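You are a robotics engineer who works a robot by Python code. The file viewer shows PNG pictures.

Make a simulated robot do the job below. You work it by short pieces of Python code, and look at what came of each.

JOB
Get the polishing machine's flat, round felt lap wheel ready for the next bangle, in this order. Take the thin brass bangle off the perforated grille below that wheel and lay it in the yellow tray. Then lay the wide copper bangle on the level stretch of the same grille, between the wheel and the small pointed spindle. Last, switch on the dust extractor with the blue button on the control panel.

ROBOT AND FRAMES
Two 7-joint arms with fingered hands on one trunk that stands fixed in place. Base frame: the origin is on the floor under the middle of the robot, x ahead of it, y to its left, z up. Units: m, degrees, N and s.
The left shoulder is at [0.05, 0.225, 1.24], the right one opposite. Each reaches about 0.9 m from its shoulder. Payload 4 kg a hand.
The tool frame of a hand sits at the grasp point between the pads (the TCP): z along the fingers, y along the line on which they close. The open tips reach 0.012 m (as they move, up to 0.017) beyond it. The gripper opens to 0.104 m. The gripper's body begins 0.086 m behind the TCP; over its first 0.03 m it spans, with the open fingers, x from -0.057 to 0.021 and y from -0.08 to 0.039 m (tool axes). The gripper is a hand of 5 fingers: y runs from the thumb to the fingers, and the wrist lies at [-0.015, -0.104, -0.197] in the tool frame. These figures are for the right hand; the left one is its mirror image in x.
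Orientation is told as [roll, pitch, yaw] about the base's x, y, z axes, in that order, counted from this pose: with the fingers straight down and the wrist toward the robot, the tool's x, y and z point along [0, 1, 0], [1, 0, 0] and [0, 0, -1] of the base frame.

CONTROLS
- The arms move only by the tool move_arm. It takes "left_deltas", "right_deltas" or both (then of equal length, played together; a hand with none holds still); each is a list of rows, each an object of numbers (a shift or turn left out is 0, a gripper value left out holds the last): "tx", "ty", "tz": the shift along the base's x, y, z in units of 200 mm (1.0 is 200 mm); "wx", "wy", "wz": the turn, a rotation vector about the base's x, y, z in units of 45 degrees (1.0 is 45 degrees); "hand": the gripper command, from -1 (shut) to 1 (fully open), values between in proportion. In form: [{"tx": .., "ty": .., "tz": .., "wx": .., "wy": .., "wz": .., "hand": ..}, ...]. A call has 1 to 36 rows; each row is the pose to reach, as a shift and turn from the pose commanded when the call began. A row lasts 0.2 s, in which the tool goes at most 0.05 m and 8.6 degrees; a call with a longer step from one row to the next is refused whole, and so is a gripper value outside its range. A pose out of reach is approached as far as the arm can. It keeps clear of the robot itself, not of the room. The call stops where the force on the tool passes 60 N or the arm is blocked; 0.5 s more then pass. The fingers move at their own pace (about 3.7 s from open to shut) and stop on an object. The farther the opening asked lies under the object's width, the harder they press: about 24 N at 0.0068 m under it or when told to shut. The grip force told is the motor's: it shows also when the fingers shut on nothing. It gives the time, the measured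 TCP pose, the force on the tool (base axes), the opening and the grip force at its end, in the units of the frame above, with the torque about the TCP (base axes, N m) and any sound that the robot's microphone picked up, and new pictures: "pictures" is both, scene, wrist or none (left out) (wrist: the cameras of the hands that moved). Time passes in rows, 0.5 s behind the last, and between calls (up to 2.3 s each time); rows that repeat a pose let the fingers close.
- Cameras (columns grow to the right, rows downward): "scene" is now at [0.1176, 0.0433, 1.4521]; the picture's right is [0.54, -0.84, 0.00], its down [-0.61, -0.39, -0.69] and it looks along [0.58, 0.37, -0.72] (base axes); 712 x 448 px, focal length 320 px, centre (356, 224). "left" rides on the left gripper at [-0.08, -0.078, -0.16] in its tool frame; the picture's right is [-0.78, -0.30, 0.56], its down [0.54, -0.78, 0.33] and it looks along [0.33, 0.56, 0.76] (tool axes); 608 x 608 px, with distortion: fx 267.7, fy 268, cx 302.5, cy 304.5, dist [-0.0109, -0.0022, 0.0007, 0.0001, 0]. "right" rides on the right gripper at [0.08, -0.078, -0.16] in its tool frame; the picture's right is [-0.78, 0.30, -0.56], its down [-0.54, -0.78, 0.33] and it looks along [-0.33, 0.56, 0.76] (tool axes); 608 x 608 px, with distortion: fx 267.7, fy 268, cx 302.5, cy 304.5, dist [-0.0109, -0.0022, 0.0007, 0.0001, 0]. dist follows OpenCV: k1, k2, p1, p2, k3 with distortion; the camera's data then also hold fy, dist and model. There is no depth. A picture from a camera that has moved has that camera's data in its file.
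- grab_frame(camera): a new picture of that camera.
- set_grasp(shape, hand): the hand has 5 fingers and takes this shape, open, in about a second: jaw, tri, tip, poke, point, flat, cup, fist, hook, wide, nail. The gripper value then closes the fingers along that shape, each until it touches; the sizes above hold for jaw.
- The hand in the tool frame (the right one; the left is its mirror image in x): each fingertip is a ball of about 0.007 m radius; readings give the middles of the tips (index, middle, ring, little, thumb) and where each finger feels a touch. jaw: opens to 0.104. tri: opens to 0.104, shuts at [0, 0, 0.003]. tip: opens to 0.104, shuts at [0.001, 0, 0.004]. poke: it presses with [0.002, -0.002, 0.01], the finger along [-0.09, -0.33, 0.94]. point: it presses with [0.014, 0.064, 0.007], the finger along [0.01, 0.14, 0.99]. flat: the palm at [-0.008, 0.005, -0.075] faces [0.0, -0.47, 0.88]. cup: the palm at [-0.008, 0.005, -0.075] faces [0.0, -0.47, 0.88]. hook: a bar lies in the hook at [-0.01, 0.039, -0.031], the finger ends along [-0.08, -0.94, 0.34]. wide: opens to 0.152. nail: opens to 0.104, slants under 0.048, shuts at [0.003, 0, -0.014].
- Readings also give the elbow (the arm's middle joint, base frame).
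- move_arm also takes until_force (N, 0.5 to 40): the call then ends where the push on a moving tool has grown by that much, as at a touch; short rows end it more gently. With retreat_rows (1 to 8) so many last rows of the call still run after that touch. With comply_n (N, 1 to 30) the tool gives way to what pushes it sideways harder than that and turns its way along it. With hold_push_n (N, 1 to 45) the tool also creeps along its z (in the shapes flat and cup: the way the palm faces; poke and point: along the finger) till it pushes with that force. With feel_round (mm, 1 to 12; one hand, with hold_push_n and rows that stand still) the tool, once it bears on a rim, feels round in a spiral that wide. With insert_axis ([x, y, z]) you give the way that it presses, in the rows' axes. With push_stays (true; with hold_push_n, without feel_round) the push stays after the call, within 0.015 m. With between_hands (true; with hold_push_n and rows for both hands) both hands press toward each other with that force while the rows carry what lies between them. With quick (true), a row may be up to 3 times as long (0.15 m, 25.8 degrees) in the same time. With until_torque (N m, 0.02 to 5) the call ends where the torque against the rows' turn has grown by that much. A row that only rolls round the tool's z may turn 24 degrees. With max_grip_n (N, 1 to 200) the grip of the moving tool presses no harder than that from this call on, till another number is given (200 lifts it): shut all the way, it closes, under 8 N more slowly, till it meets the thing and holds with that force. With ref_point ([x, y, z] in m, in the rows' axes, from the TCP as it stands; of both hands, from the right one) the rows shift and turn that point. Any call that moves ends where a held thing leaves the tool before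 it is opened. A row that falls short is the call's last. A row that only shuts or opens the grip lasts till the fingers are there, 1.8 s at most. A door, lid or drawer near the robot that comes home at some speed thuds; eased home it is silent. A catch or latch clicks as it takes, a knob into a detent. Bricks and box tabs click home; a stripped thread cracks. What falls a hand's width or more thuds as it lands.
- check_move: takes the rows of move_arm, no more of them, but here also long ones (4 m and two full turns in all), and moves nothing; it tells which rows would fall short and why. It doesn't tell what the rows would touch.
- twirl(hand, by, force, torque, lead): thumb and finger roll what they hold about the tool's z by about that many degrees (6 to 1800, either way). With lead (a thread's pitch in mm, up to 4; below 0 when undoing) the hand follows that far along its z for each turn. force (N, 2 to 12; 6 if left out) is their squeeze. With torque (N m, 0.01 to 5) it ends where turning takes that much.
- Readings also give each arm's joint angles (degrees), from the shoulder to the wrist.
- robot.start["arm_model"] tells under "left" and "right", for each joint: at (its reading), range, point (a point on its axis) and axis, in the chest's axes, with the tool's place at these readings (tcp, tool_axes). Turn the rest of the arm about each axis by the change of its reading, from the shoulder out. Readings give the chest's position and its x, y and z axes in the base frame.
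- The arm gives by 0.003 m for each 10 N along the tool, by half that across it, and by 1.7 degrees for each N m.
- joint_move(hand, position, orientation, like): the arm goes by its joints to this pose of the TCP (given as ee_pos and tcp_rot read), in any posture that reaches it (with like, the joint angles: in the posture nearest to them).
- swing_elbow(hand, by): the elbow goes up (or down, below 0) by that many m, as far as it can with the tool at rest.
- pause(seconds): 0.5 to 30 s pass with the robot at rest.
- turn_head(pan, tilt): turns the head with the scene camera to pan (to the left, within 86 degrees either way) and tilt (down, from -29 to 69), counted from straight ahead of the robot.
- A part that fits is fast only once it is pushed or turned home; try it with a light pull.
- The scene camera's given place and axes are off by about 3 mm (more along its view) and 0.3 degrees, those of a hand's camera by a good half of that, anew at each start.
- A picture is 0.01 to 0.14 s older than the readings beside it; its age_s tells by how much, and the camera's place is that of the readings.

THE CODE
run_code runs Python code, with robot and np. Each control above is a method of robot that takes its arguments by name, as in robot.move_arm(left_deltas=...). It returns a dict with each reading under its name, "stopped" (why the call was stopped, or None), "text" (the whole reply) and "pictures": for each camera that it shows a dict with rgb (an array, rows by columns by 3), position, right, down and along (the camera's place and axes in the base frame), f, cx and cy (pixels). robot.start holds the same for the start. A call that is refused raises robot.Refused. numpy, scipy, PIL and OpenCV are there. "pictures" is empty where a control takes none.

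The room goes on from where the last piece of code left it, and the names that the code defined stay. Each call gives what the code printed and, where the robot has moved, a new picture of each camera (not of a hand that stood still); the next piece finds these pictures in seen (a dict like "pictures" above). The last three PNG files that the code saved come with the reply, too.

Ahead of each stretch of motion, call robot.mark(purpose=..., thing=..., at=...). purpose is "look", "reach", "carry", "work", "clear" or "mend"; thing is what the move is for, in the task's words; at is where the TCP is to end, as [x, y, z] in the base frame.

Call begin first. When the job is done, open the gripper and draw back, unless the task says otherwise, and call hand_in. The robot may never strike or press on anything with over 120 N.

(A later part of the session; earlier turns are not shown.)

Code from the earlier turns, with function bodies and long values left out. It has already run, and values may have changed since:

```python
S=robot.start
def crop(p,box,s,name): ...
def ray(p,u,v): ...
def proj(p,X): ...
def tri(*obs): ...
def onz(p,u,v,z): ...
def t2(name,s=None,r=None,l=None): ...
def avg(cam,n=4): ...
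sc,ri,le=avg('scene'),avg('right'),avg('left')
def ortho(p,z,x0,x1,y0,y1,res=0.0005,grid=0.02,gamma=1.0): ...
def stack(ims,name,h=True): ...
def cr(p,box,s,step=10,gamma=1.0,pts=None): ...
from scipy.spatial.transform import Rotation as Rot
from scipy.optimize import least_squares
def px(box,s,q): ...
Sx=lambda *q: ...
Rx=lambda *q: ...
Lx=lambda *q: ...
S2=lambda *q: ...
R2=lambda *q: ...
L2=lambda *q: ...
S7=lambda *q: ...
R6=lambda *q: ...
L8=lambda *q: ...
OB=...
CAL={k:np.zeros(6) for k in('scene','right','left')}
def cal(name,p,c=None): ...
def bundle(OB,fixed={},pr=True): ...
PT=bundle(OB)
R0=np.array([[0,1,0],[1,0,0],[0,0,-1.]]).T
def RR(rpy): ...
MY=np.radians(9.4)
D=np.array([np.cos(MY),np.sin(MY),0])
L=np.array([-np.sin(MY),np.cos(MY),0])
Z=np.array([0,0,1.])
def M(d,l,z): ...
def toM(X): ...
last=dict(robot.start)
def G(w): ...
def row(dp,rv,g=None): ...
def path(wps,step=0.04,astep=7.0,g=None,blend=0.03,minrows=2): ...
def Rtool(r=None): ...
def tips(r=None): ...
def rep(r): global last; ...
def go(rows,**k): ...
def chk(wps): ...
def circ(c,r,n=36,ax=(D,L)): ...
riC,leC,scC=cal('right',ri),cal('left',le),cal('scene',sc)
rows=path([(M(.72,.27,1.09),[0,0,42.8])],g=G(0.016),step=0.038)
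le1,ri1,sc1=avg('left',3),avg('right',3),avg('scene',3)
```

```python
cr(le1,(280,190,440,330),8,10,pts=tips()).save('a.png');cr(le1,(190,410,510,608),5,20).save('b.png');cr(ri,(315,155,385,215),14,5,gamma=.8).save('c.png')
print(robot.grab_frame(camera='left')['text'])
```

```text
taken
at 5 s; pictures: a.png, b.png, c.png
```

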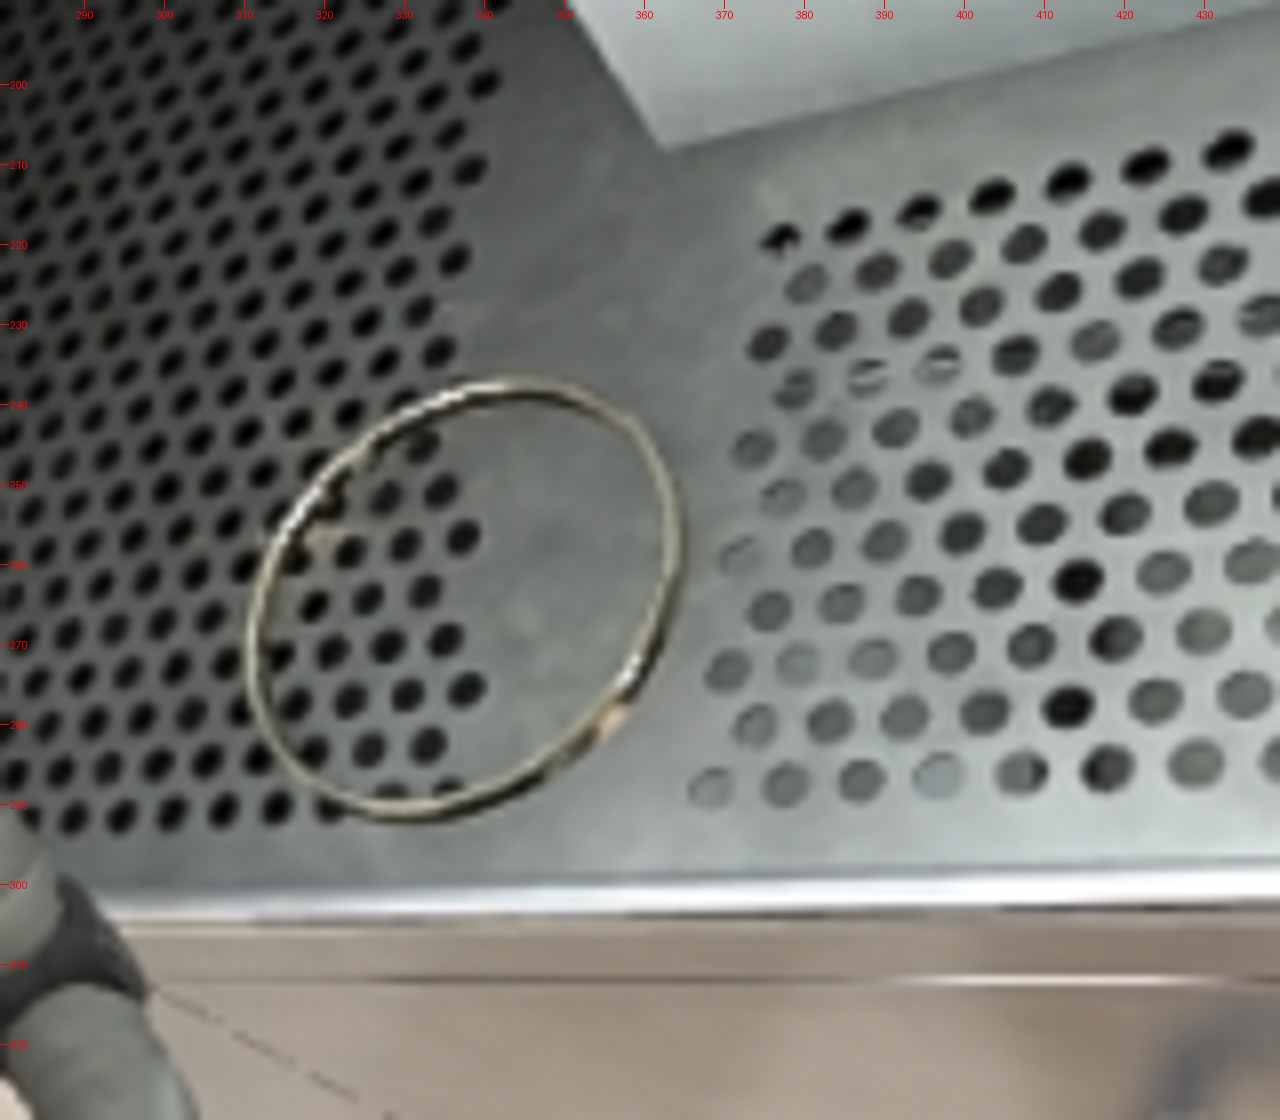

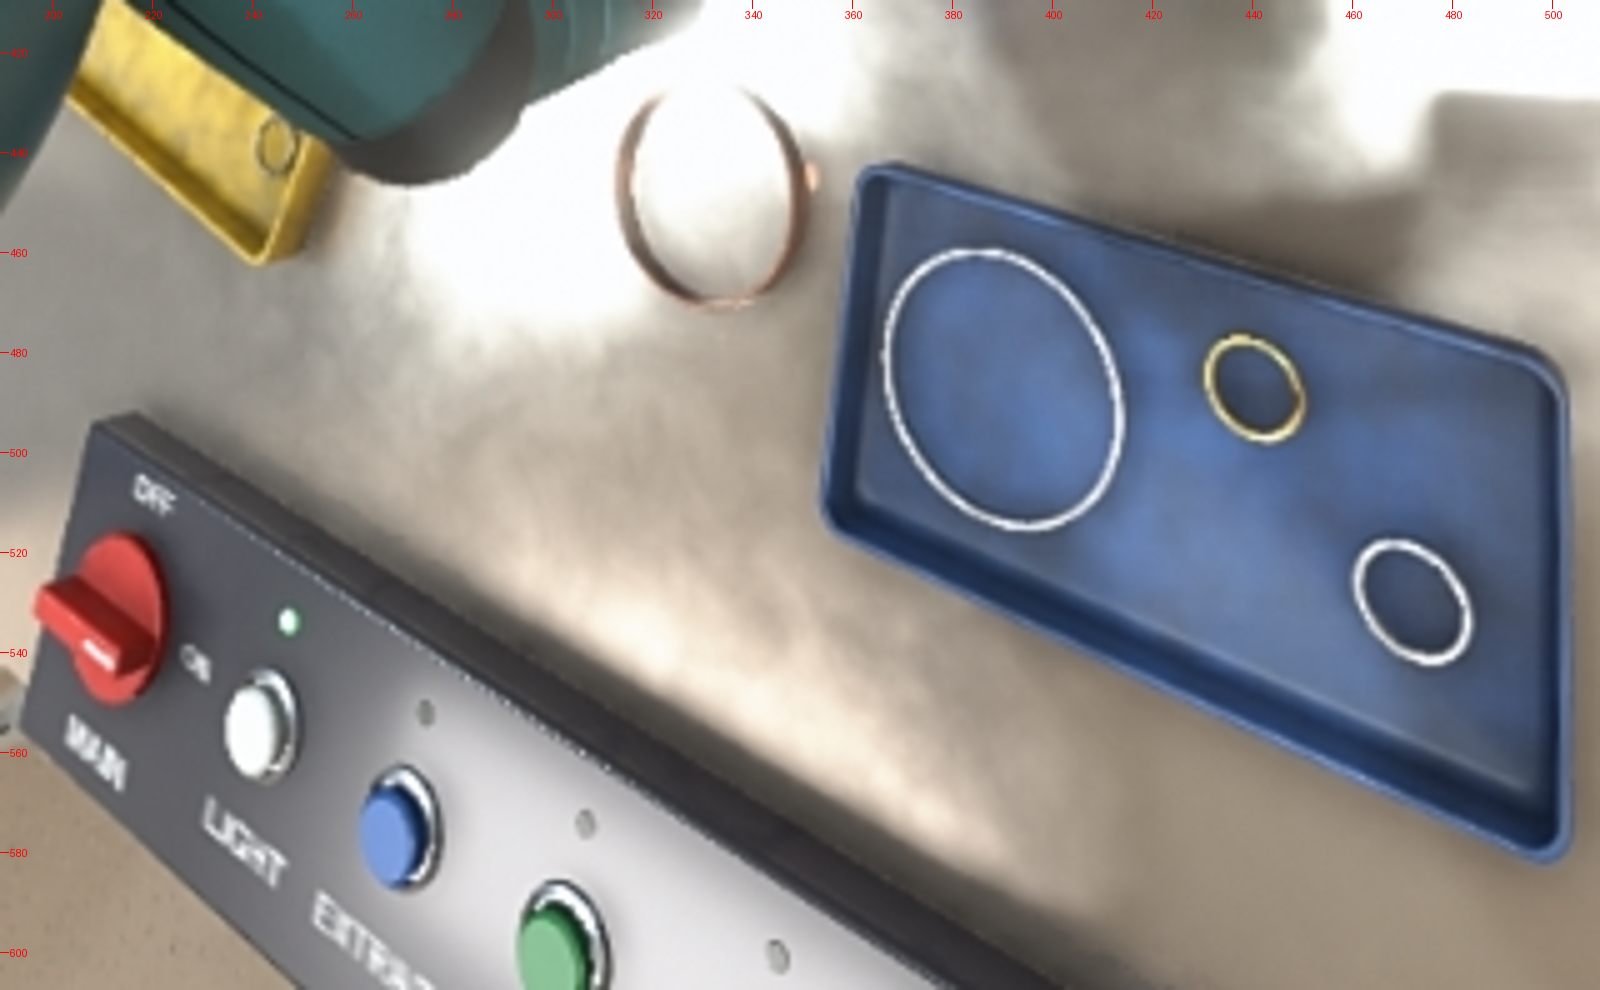

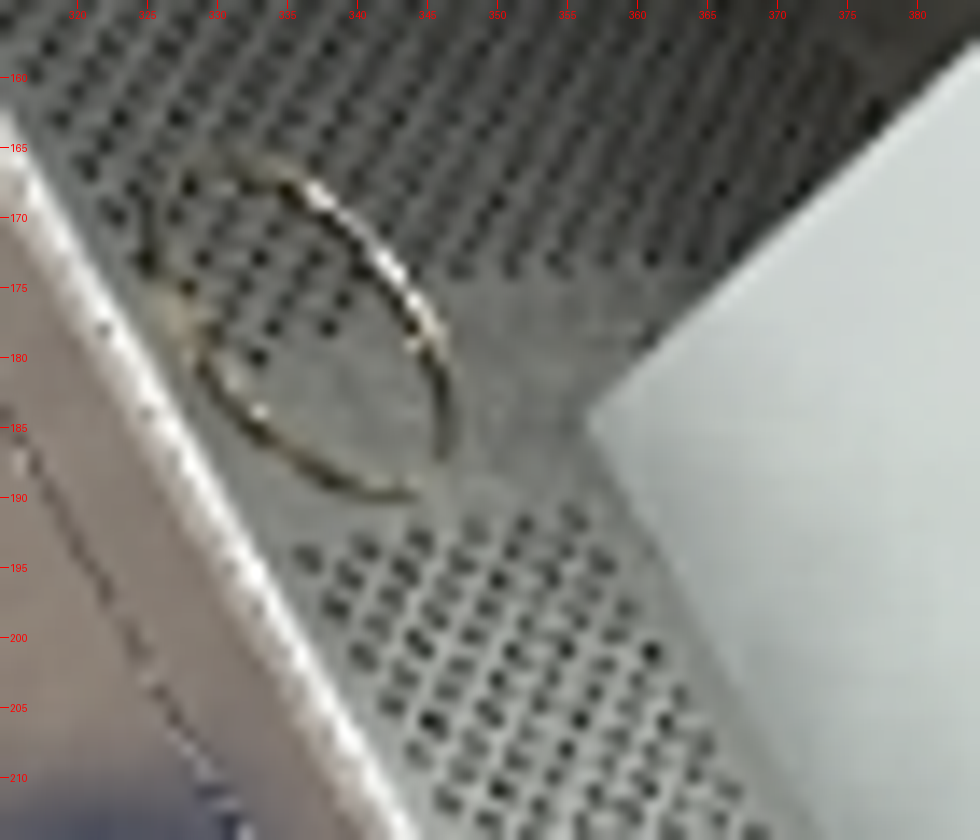

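```python
La=lambda *q:('left',le1,*px((280,190),8,q));Lb=lambda *q:('left',le1,*px((190,410),5,q));Rc=lambda *q:('right',ri,*px((315,155),14,q))
for n,q in dict(led=(289,621),led2=(426,713),led3=(586,824),led4=(778,957),blue=(387,836),ring2=(277,146),bring1=(1254,388),bring2=(1413,602),pBL=(94,424),copper=(711,194)).items(): OB[n].append(Lb(*q))
OB['wc']=[La(666,150),Rc(584,415)]
OB['h1']=[La(711,788),Rc(310,558)]
OB['h2']=[La(781,240),Rc(573,518)]
OB['h3']=[La(466,689),Rc(257,357)]
OB['h4']=[La(462,536),Rc(328,327)]
OB['h5']=[La(768,342),Rc(523,524)]
PT=bundle(OB)
for n in PT: print(n,toM(PT[n]))
riC,leC,scC,le1C=cal('right',ri),cal('left',le),cal('scene',sc),cal('left',le1)
def fitc(P):
    P=np.array(P);A=np.c_[2*P[:,:2],np.ones(len(P))];s=np.linalg.lstsq(A,(P[:,:2]**2).sum(1),rcond=None)[0];r=np.sqrt(s[2]+s[0]**2+s[1]**2)
    return np.r_[s[:2],P[0,2]],r,np.abs(np.linalg.norm(P[:,:2]-s[:2],axis=1)-r).max()
bp=[(520,386),(600,407),(652,465),(673,545),(657,630),(607,715),(540,775),(470,805),(400,812),(325,795),(272,740),(254,660),(268,575),(312,500),(375,437),(445,400)]
for z in(1.018,1.02,1.022,1.024):
    c,rad,e=fitc([onz(le1C,*La(*q)[2:],z) for q in bp]);print(z,c.round(4),toM(c),rad,e)
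```

```text
scene [ 0.31 -0.05 -0.03] [ 0.0008 -0.0023  0.002 ]
right [-0.09  0.09 -0.09] [0.001  0.0001 0.0016]
left [ 0.14 -0.02 -0.35] [-0.0005  0.0025  0.0002]
led [0.3624 0.5668 0.8352] [0.0021 0.0019 0.002 ] [0.2, 0.1, 0.2, 0.0]
led2 [0.3725 0.5075 0.834 ] [0.0021 0.0019 0.002 ] [0.1, 0.2, 0.1, 0.2]
led3 [0.3824 0.4482 0.834 ] [0.002  0.0019 0.002 ] [0.2, 0.3, 0.0, 0.1]
led4 [0.3919 0.3891 0.8341] [0.002  0.0019 0.002 ] [0.1, 0.1, 0.2, 0.2]
blue [0.3439 0.503  0.8423] [0.002  0.0019 0.002 ] [0.1, 0.2, 0.3, 0.3]
green [0.3537 0.4435 0.8426] [0.002  0.0019 0.0021] [0.1, 0.2, 0.2]
yellow [0.3638 0.3847 0.8421] [0.002  0.0019 0.0021] [0.2, 0.2, 0.0]
pBL [0.359  0.6862 0.8328] [0.0021 0.002  0.0022] [0.3, 0.2, 0.3, 0.2]
pFL [0.2593 0.6685 0.8341] [0.0021 0.0021 0.0024] [0.3, 0.3, 0.1]
ring1 [0.5123 0.6893 0.8181] [0.0024 0.0022 0.0027] [0.1, 0.0, 0.1]
ring2 [0.4771 0.658  0.8159] [0.0021 0.002  0.0022] [0.1, 0.1, 0.1, 0.2]
copper [0.5434 0.4742 0.8165] [0.0021 0.0019 0.0021] [0.0, 0.5, 0.1, 0.3]
gcorner [0.7084 0.5423 1.019 ] [0.0022 0.0018 0.0023] [0.4, 0.1, 0.1]
bring1 [0.5676 0.3165 0.8181] [0.002  0.0018 0.0021] [0.1, 0.2, 0.0]
bring2 [0.5416 0.2765 0.8204] [0.002  0.0018 0.0021] [0.1, 0.2, 0.1]
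zero [0.3765 0.3258 0.8329] [0.0025 0.003  0.0057] [0.1, 0.1]
stop [ 4.268e-01 -8.000e-04  8.702e-01] [0.0027 0.002  0.005 ] [0.4, 0.4]
pFR [ 0.3799 -0.0543  0.8296] [0.0024 0.0022 0.0051] [0.5, 0.4]
drawer [0.7176 0.4862 0.9934] [0.0022 0.0017 0.0023] [0.2, 0.5, 0.2]
spbase [0.8635 0.2409 1.1124] [0.0194 0.0049 0.0084] [0.0, 0.0]
wheel [0.8337 0.5433 1.1318] [0.015  0.0112 0.0064] [0.0, 0.0]
wc [0.8418 0.422  1.021 ] [0.0025 0.0023 0.0031] [0.1, 0.2]
h1 [0.7487 0.3878 1.021 ] [0.0019 0.0019 0.0025] [0.1, 0.2]
h2 [0.8269 0.4013 1.0195] [0.0024 0.0021 0.003 ] [0.0, 0.1]
h3 [0.7591 0.4267 1.0204] [0.002  0.002  0.0026] [0.1, 0.2]
h4 [0.7818 0.4352 1.0201] [0.0021 0.0021 0.0027] [0.1, 0.2]
h5 [0.8113 0.3987 1.0197] [0.0022 0.0021 0.0029] [0.1, 0.1]
led [0.4501 0.5    0.8352]
led2 [0.4504 0.4398 0.834 ]
led3 [0.4504 0.3798 0.834 ]
led4 [0.4502 0.3199 0.8341]
blue [0.4214 0.4401 0.8423]
green [0.4214 0.3798 0.8426]
yellow [0.4218 0.3201 0.8421]
pBL [0.4662 0.6184 0.8328]
pFL [0.365  0.6172 0.8341]
ring1 [0.618  0.5964 0.8181]
ring2 [0.5781 0.5712 0.8159]
copper [0.6135 0.379  0.8165]
gcorner [0.7875 0.4193 1.019 ]
bring1 [0.6117 0.2196 0.8181]
bring2 [0.5795 0.1843 0.8204]
zero [0.4246 0.2599 0.8329]
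stop [ 0.4209 -0.0705  0.8702]
pFR [ 0.3659 -0.1157  0.8296]
drawer [0.7874 0.3625 0.9934]
spbase [0.8912 0.0966 1.1124]
wheel [0.9113 0.3998 1.1318]
wc [0.8994 0.2789 1.021 ]
h1 [0.802  0.2603 1.021 ]
h2 [0.8814 0.2609 1.0195]
h3 [0.8186 0.297  1.0204]
h4 [0.8424 0.3017 1.0201]
h5 [0.8656 0.2608 1.0197]
1.018 [0.7737 0.4355 1.018 ] [0.8344 0.3033 1.018 ] 0.032621622553442614 0.0006544787752503084
1.02 [0.7728 0.4341 1.02  ] [0.8333 0.302  1.02  ] 0.03233865967924577 0.000648801767758854
1.022 [0.7718 0.4327 1.022 ] [0.8321 0.3008 1.022 ] 0.032055696805062234 0.0006431247602845594
1.024 [0.7709 0.4313 1.024 ] [0.831  0.2996 1.024 ] 0.031772733930886685 0.0006374477528182064
at 5 s; pictures: none, as the robot has not moved
```

```python
Rs=RR(S['left_tcp_rot']).as_matrix()@R0
camT=Rs.T@(np.array(le['position'])-S['left_ee_pos']);camR=Rs.T@np.stack([le['right'],le['down'],le['along']],1)
def posefromcam(p):
    R=np.stack([p['right'],p['down'],p['along']],1)@camR.T
    return np.array(p['position'])-R@camT,Rot.from_matrix(R@R0.T).as_euler('xyz',degrees=True)
print(camT,posefromcam(le1),posefromcam(robot.grab_frame(camera='left')['pictures']['left']),M(.72,.27,1.09))
g=robot.grab_frame(camera='left');print(g.keys())
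a=g['pictures']['left'];print(np.abs(a['rgb'].astype(float)-le1['rgb']).mean())
cr(a,(280,190,440,330),8,10).save('a.png')
cr(cal('left',a),(240,270,360,420),8,10,pts=tips()).save('b.png')
```

```text
[-0.08101184 -0.07706213 -0.1579    ] (array([0.67023526, 0.38435008, 1.0914585 ]), array([ 0.07458072, -0.04504989, 42.75854986])) (array([0.67023526, 0.38435008, 1.0914585 ]), array([ 0.07458072, -0.04504989, 42.75854986])) [0.66623395 0.38396918 1.09      ]
dict_keys(['stopped', 'text', 'taken', 'pictures'])
3.397607016101108
at 5 s; pictures: a.png, b.png
```

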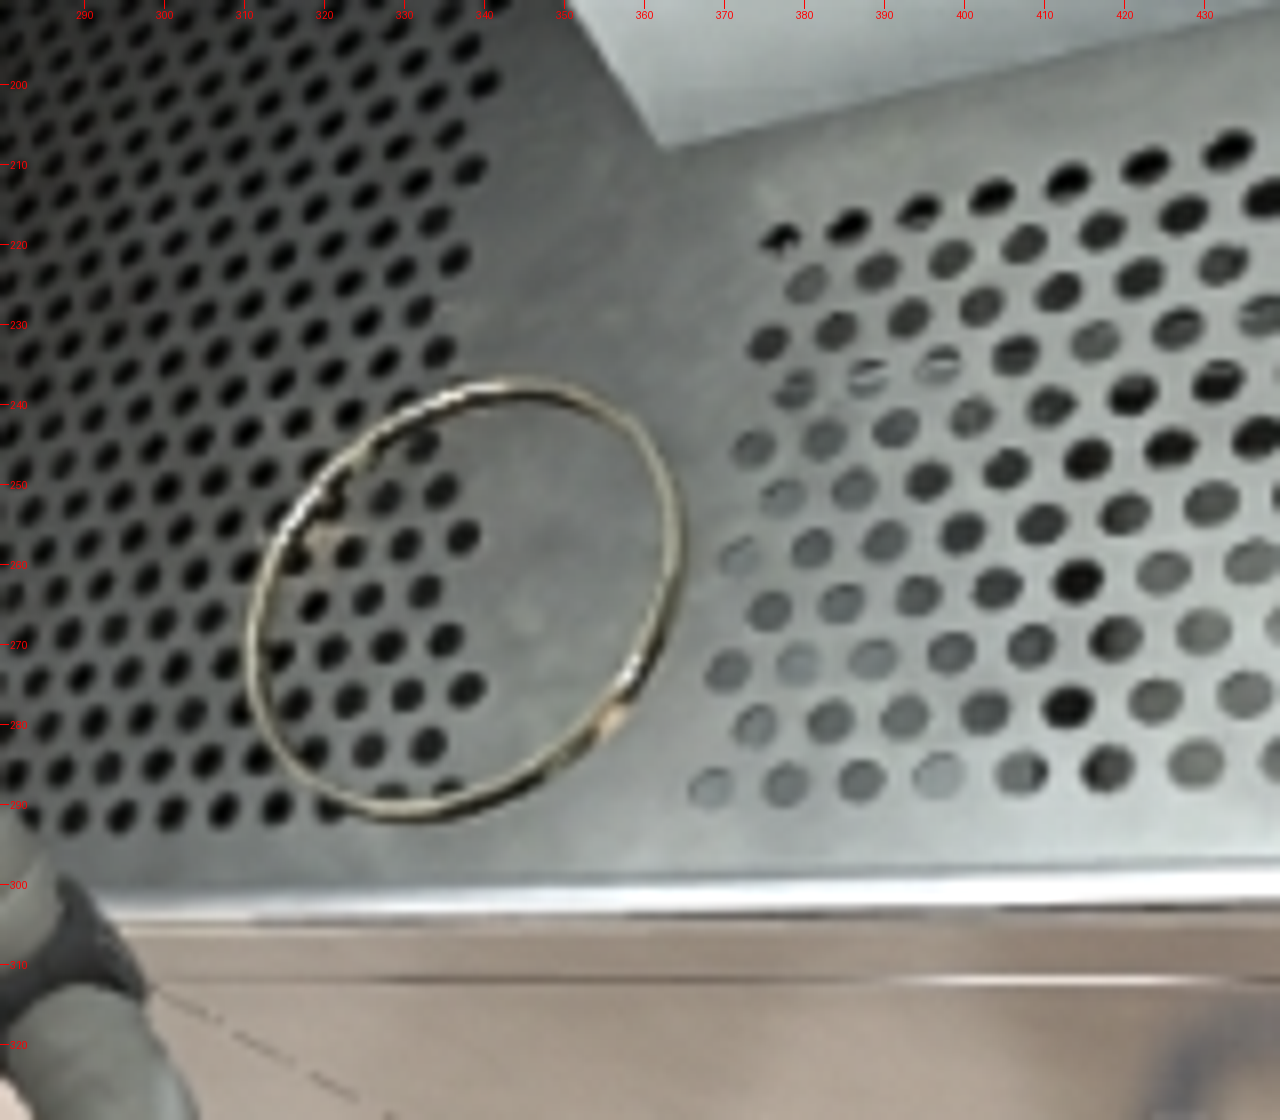

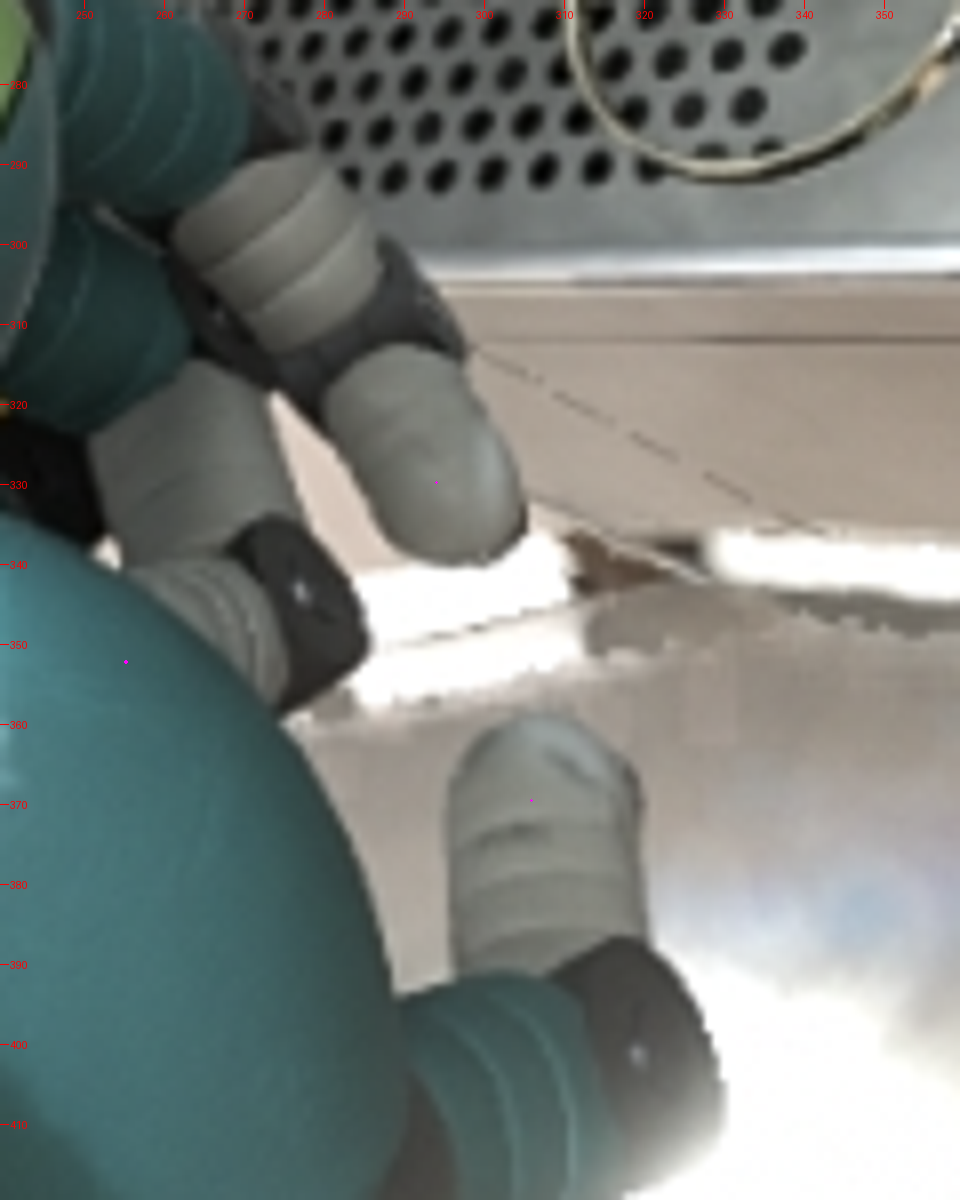

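```python
BC=np.array([0.7718,0.4327,1.022]);yaw=47
ty=np.array([np.cos(np.radians(yaw)),np.sin(np.radians(yaw)),0]);tx=np.array([-ty[1],ty[0],0])
pin=BC-0.032*ty;T=pin+0.0025*tx;T[2]=1.026
T[0]-=0.001
robot.mark(purpose='reach',thing='thin brass bangle',at=[T[0],T[1],1.012])
r=go(path([(T+[-0.008,0,0.022],[0,0,yaw]),(T,[0,0,yaw])],step=0.025,blend=0.02))
print(T)
le2,ri2=avg('left',3),avg('right',2);print(posefromcam(le2))
le2C=cal('left',le2);tp=tips()[[0,4]];tg=tp.copy();tg[:,2]=1.02
cr(le2C,(230,260,390,420),7,10,pts=np.r_[tp,tg,circ(BC,.032)]).save('a.png');cr(ri2,(280,60,500,260),5,20).save('b.png')
```

```text
clock: 6.3
left_ee_pos: [0.7441, 0.411, 1.0279]
left_tcp_rot: [0.0, 0.0, 47.0]
left_wrist_force: [-0.2, -0.3, -0.6]
left_moment: [-0.01, -0.01, -0.01]
left_opening: 0.0159
left_grip_force: 0.1
left_shape: nail
left_fingertips: [[-0.0028, 0.0154, -0.0146], [0.0089, -0.0039, -0.0474], [0.0256, -0.0072, -0.0554], [0.0371, -0.0083, -0.0619], [-0.0022, -0.015, -0.015]]
left_joint angles: [72.9, 33.1, -53.6, 54.3, 30.3, -83.1, 58.9]
left_elbow: [0.3401, 0.4045, 1.1624]
left joints allow a turn about the tool's z of: [80.0, -40.0]
stopped None
[0.74714767 0.41100168 1.026     ]
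(array([0.744005  , 0.41052365, 1.02853614]), array([ 6.01417856e-02, -4.17342703e-02,  4.68817397e+01]))
at 6 s; pictures: scene, left, a.png, b.png
```

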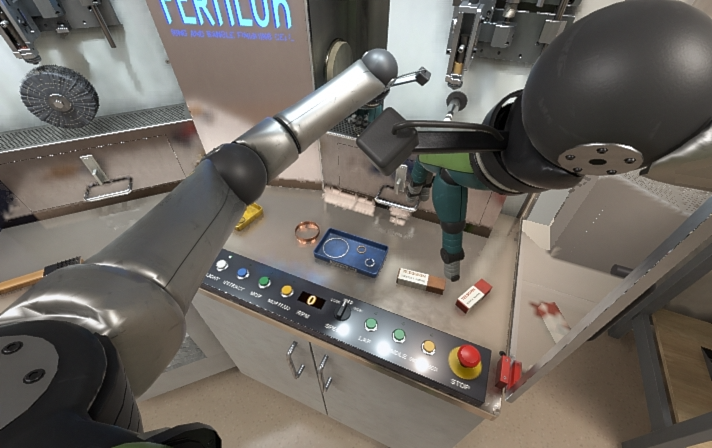

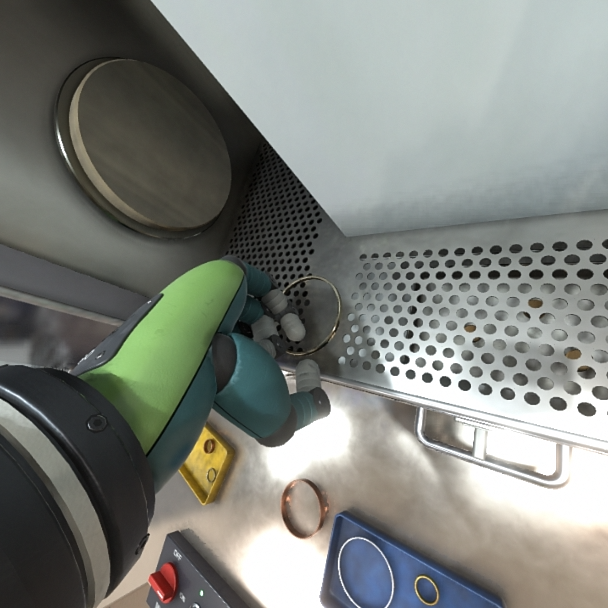

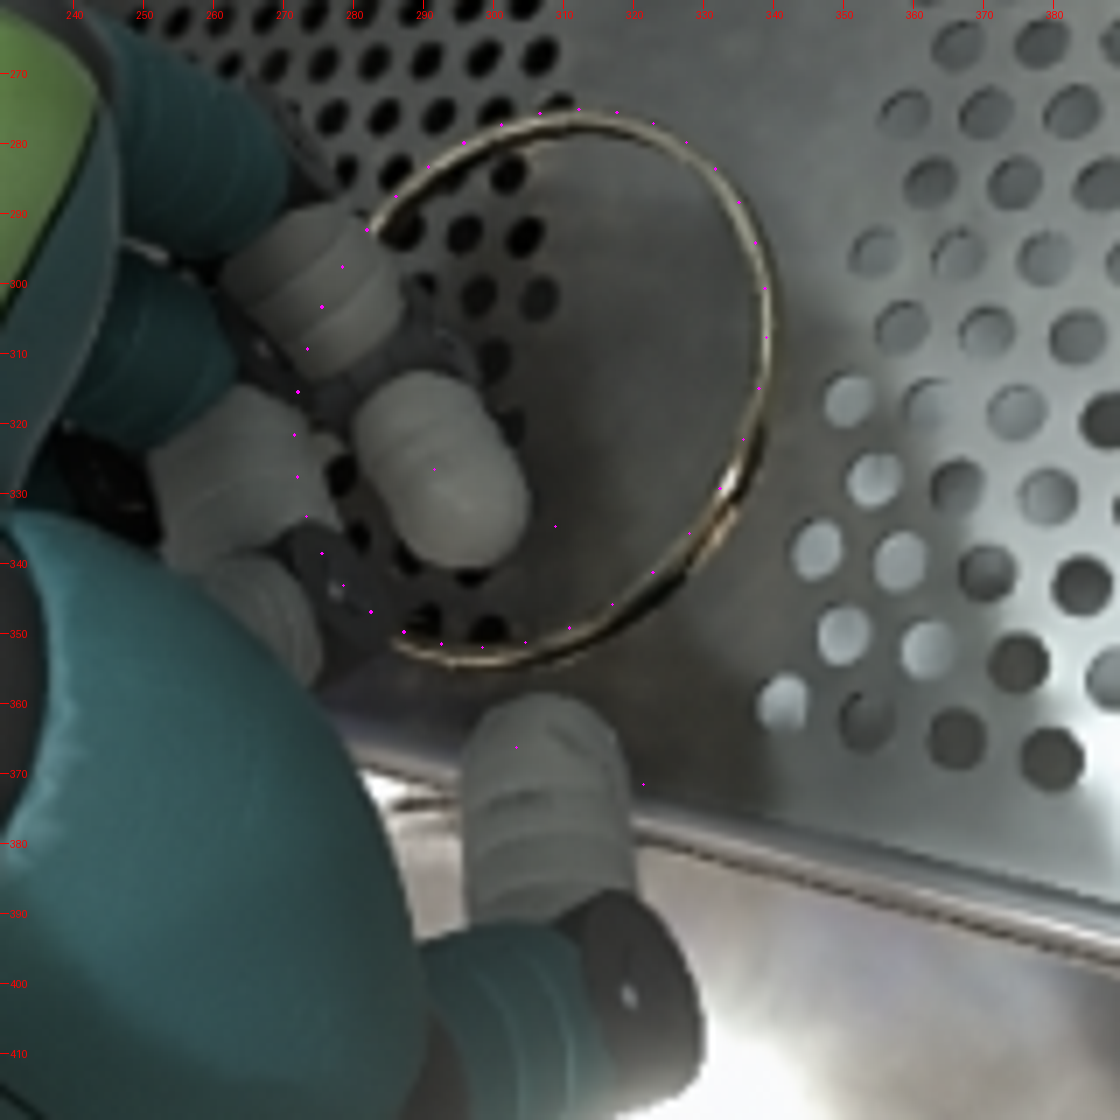

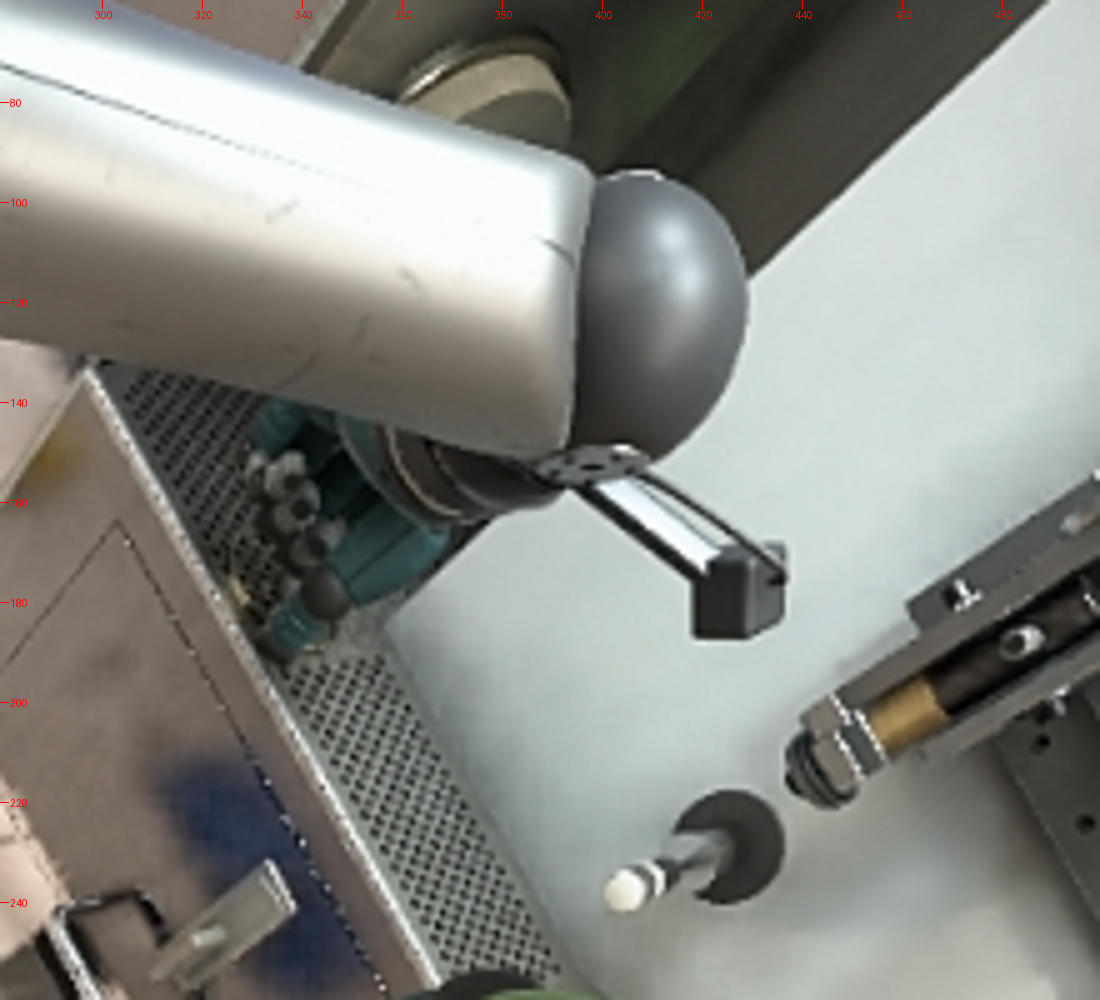

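```python
camTs=[camT,(RR([0.1,0,42.8]).as_matrix()@R0).T@(np.array(le1['position'])-[0.6689,0.3839,1.0882]),Rtool().T@(np.array(le2['position'])-last['left_ee_pos'])]
print(np.array(camTs).round(4))
TC=dict(le2);TC['position']=np.array([-0.08,-0.078,-0.16]);TC['right'],TC['down'],TC['along']=camR.T
TC0=TC;TC=cal('left',TC)
ft=np.array(last['left_fingertips'])[[0,4]]
print(proj(TC0,ft),proj(TC,ft))
bp2=[(400,200),(470,147),(580,122),(680,145),(740,205),(768,320),(745,460),(690,565),(610,627),(500,660),(420,652)]
for zt in(0.002,0.004,0.006,0.008):
    c,rad,e=fitc([onz(TC,*px((230,260),7,q),zt) for q in bp2]);print(zt,c.round(4),round(rad,4),round(e,4),'rim y',round(c[1]-rad,4))
print('edge',[onz(TC,*px((230,260),7,q),0.007).round(4) for q in((440,765),(660,805),(660,825))])
```

```text
[[-0.081  -0.0771 -0.1579]
 [-0.0815 -0.076  -0.1611]
 [-0.0813 -0.0778 -0.1584]]
[[293.27542256 328.51732816]
 [305.30004562 368.13244495]] [[294.01286817 325.61294128]
 [305.88533249 365.02282939]]
0.002 [-0.0049  0.031   0.002 ] 0.0318 0.0008 rim y -0.0008
0.004 [-0.004   0.0324  0.004 ] 0.0322 0.0008 rim y 0.0002
0.006 [-0.0031  0.0338  0.006 ] 0.0326 0.0008 rim y 0.0012
0.008 [-0.0022  0.0351  0.008 ] 0.033 0.0008 rim y 0.0022
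edge [array([ 0.0214, -0.0022,  0.007 ]), array([-0.0017, -0.018 ,  0.007 ]), array([-0.0009, -0.0198,  0.007 ])]
at 6 s; pictures: none, as the robot has not moved
```

```python
rows=[row([0.003,0.0006,-0.004],[0,0,0]),row([0.0045,0.001,-0.008],[0,0,0]),row([0.0045,0.001,-0.011],[0,0,0])]+[row([0.0045,0.001,-0.011-0.0012*i],[0,0,0]) for i in range(1,11)]
r=go(rows,until_force=3)
le3=avg('left',3);print(posefromcam(le3))
cr(le3,(230,260,390,420),7,10,gamma=.7).save('a.png')
```

```text
clock: 8.3
left_ee_pos: [0.7488, 0.4126, 1.0157]
left_tcp_rot: [0.0, 0.0, 47.0]
left_wrist_force: [-1.4, 0.0, 0.5]
left_moment: [-0.03, -0.02, 0.01]
left_opening: 0.0161
left_grip_force: 0.0
left_shape: nail
left_fingertips: [[-0.0028, 0.0154, -0.0146], [0.0089, -0.0039, -0.0474], [0.0256, -0.0072, -0.0554], [0.0371, -0.0083, -0.0619], [-0.0022, -0.015, -0.015]]
left_touch: [[-0.0063, 0.0116, -0.0072], -, -, -, -]
left_joint angles: [72.5, 32.1, -53.6, 52.0, 29.7, -81.2, 58.7]
left_elbow: [0.3446, 0.3983, 1.1617]
left joints allow a turn about the tool's z of: [80.0, -30.0]
stopped in row 8 (left hand): the force on the tool changed by as much as was asked; the commanded pose now lies on the row's line, as far along as the tool got
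stopped stopped in row 8 (left hand): the force on the tool changed by as much as was asked; the commanded pose now lies on the row's line, as far along as the tool got
(array([0.74798825, 0.4096044 , 1.01770177]), array([ 5.52330497e-03, -7.80854877e-02,  4.68785339e+01]))
at 8 s; pictures: scene, left, a.png
```

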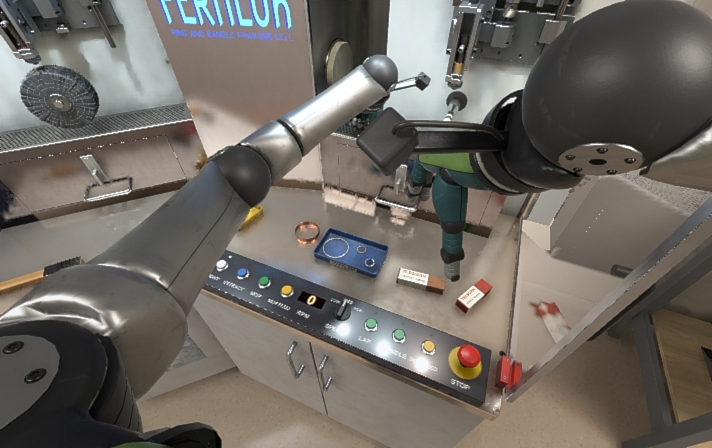

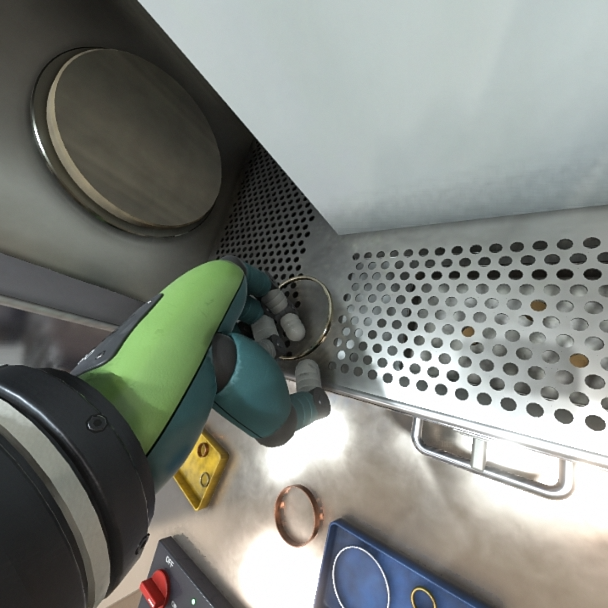

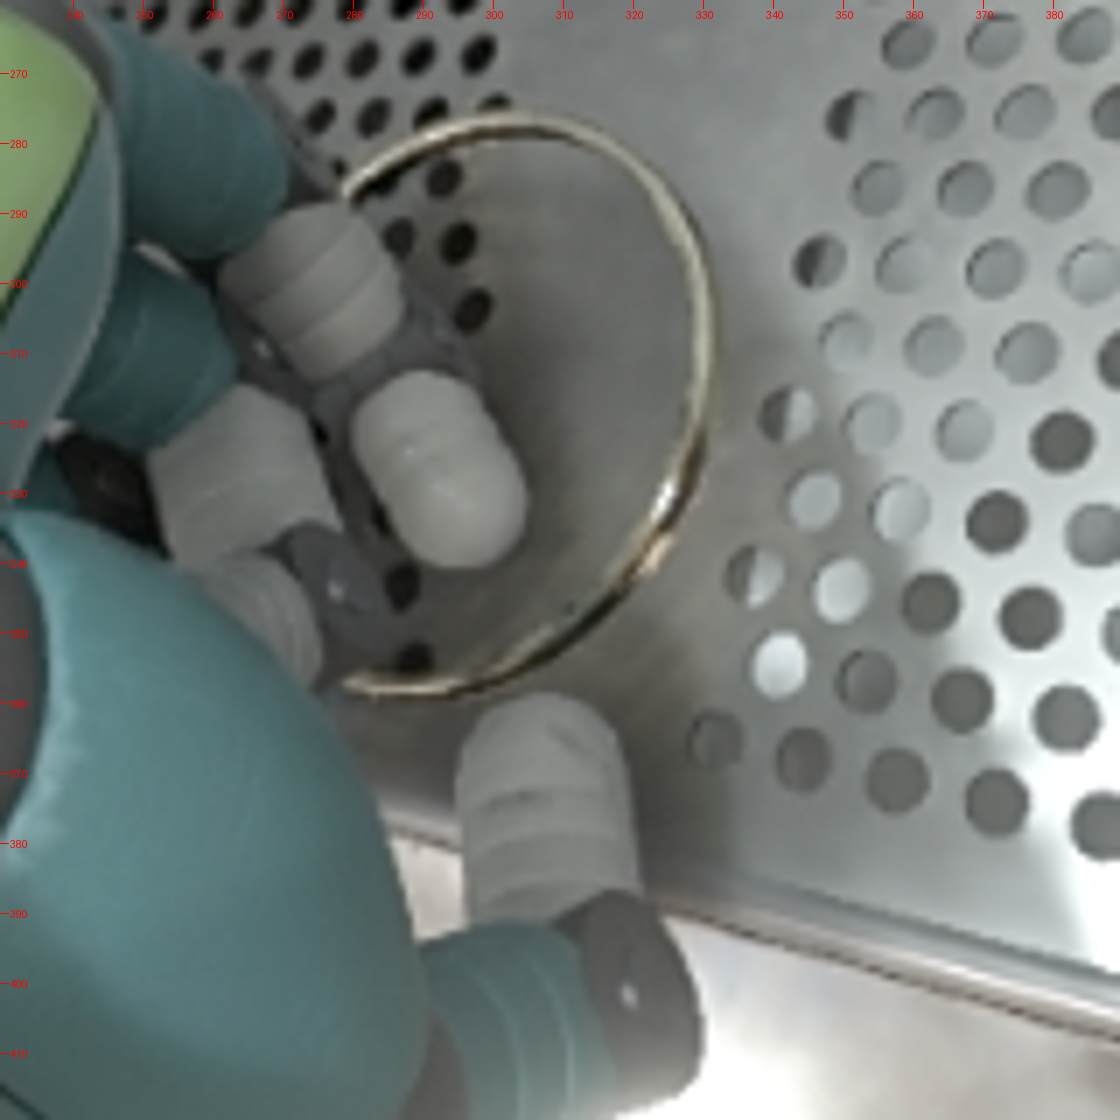

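```python
z3=[0,0,0]
r=go([row(z3,z3)]+[row(z3,z3,-1)]*4,hold_push_n=3,max_grip_n=5)
le4=avg('left',3)
cr(le4,(230,260,390,420),7,10,gamma=.7).save('a.png')
```

```text
clock: 10.8
left_ee_pos: [0.7487, 0.4126, 1.0158]
left_tcp_rot: [-0.1, 0.0, 47.0]
left_wrist_force: [0.3, 0.3, 2.5]
left_mean force: [0.14, 0.68, 2.86]
left_moment: [0.0, -0.01, 0.0]
left_opening: 0.0
left_grip_force: 5.5
left_shape: nail
left_fingertips: [[-0.0052, 0.0044, -0.0142], [0.0096, -0.0037, -0.0555], [0.0251, -0.0073, -0.063], [0.0372, -0.0058, -0.0692], [-0.0027, -0.0087, -0.0158]]
left_touch: [[-0.0045, 0.0003, -0.0081], -, -, -, [-0.002, -0.0023, -0.0109]]
left_joint angles: [72.5, 32.1, -53.5, 52.0, 29.7, -81.2, 58.8]
left_elbow: [0.3412, 0.3966, 1.1576]
left joints allow a turn about the tool's z of: [80.0, -30.0]
stopped None
at 11 s; pictures: scene, left, a.png
```

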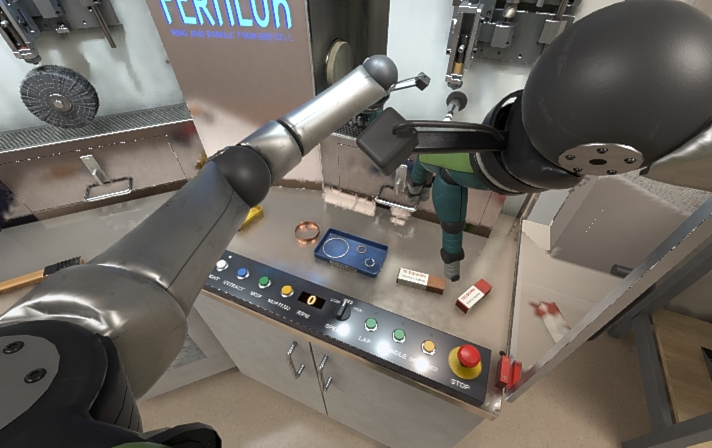

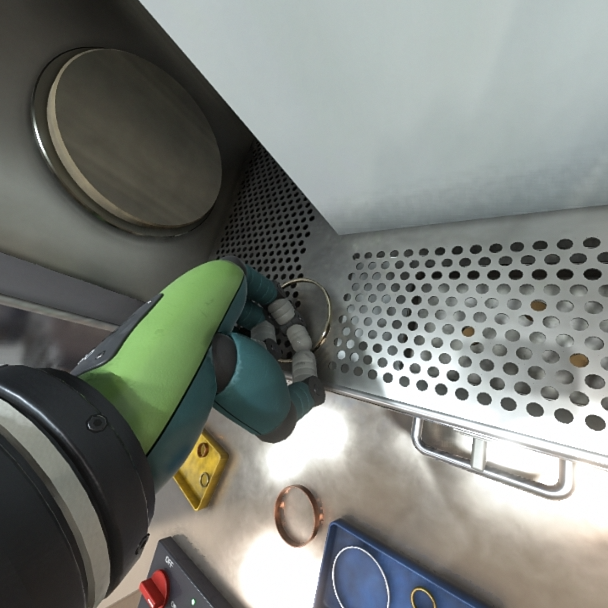

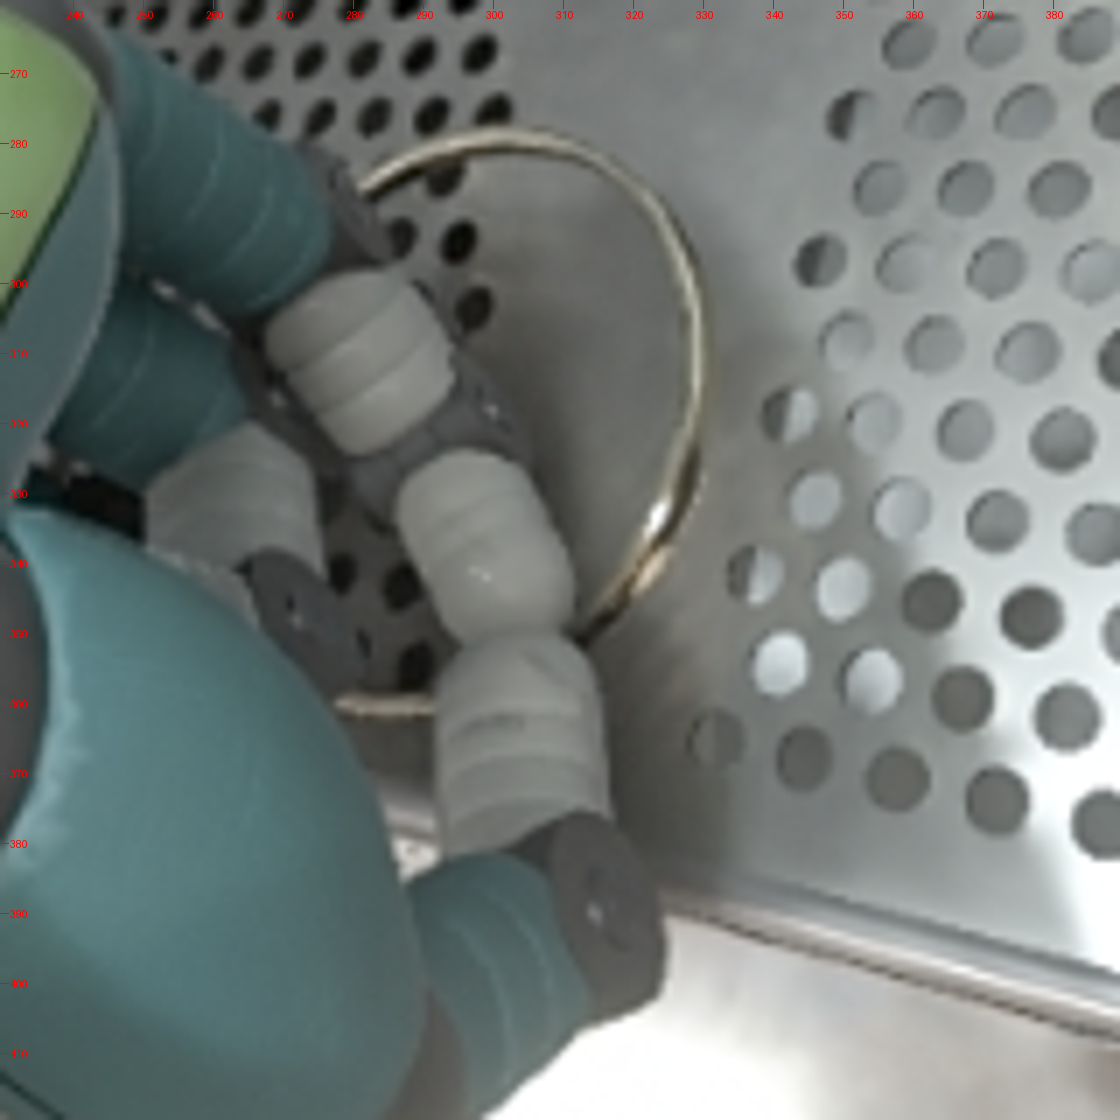

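```python
robot.mark(purpose='carry',thing='thin brass bangle to the yellow tray',at=[0.484,0.718,0.811])
r=go([row([0,0,h],z3) for h in(0.004,0.011,0.019,0.027,0.033)])
le5,ri5=avg('left',3),avg('right',2)
cr(le5,(230,260,390,420),7,10,gamma=.7).save('a.png');cr(ri5,(300,120,400,220),8,10).save('b.png')
```

```text
clock: 12.3
left_ee_pos: [0.7496, 0.4122, 1.0469]
left_tcp_rot: [0.0, 0.0, 47.0]
left_wrist_force: [0.9, 0.2, -0.2]
left_moment: [0.01, -0.02, -0.02]
left_opening: 0.0
left_grip_force: 4.7
left_shape: nail
left_fingertips: [[-0.0033, 0.0048, -0.0129], [0.0093, -0.0032, -0.0573], [0.025, -0.006, -0.0648], [0.0372, -0.0058, -0.0692], [-0.0023, -0.0079, -0.0162]]
left_touch: [[-0.0008, -0.001, -0.009], -, -, -, [-0.001, -0.002, -0.0104]]
left_joint angles: [75.1, 32.2, -52.7, 52.3, 30.0, -84.0, 56.9]
left_elbow: [0.3473, 0.397, 1.1724]
left joints allow a turn about the tool's z of: [80.0, -30.0]
stopped None
at 12 s; pictures: scene, left, a.png, b.png
```

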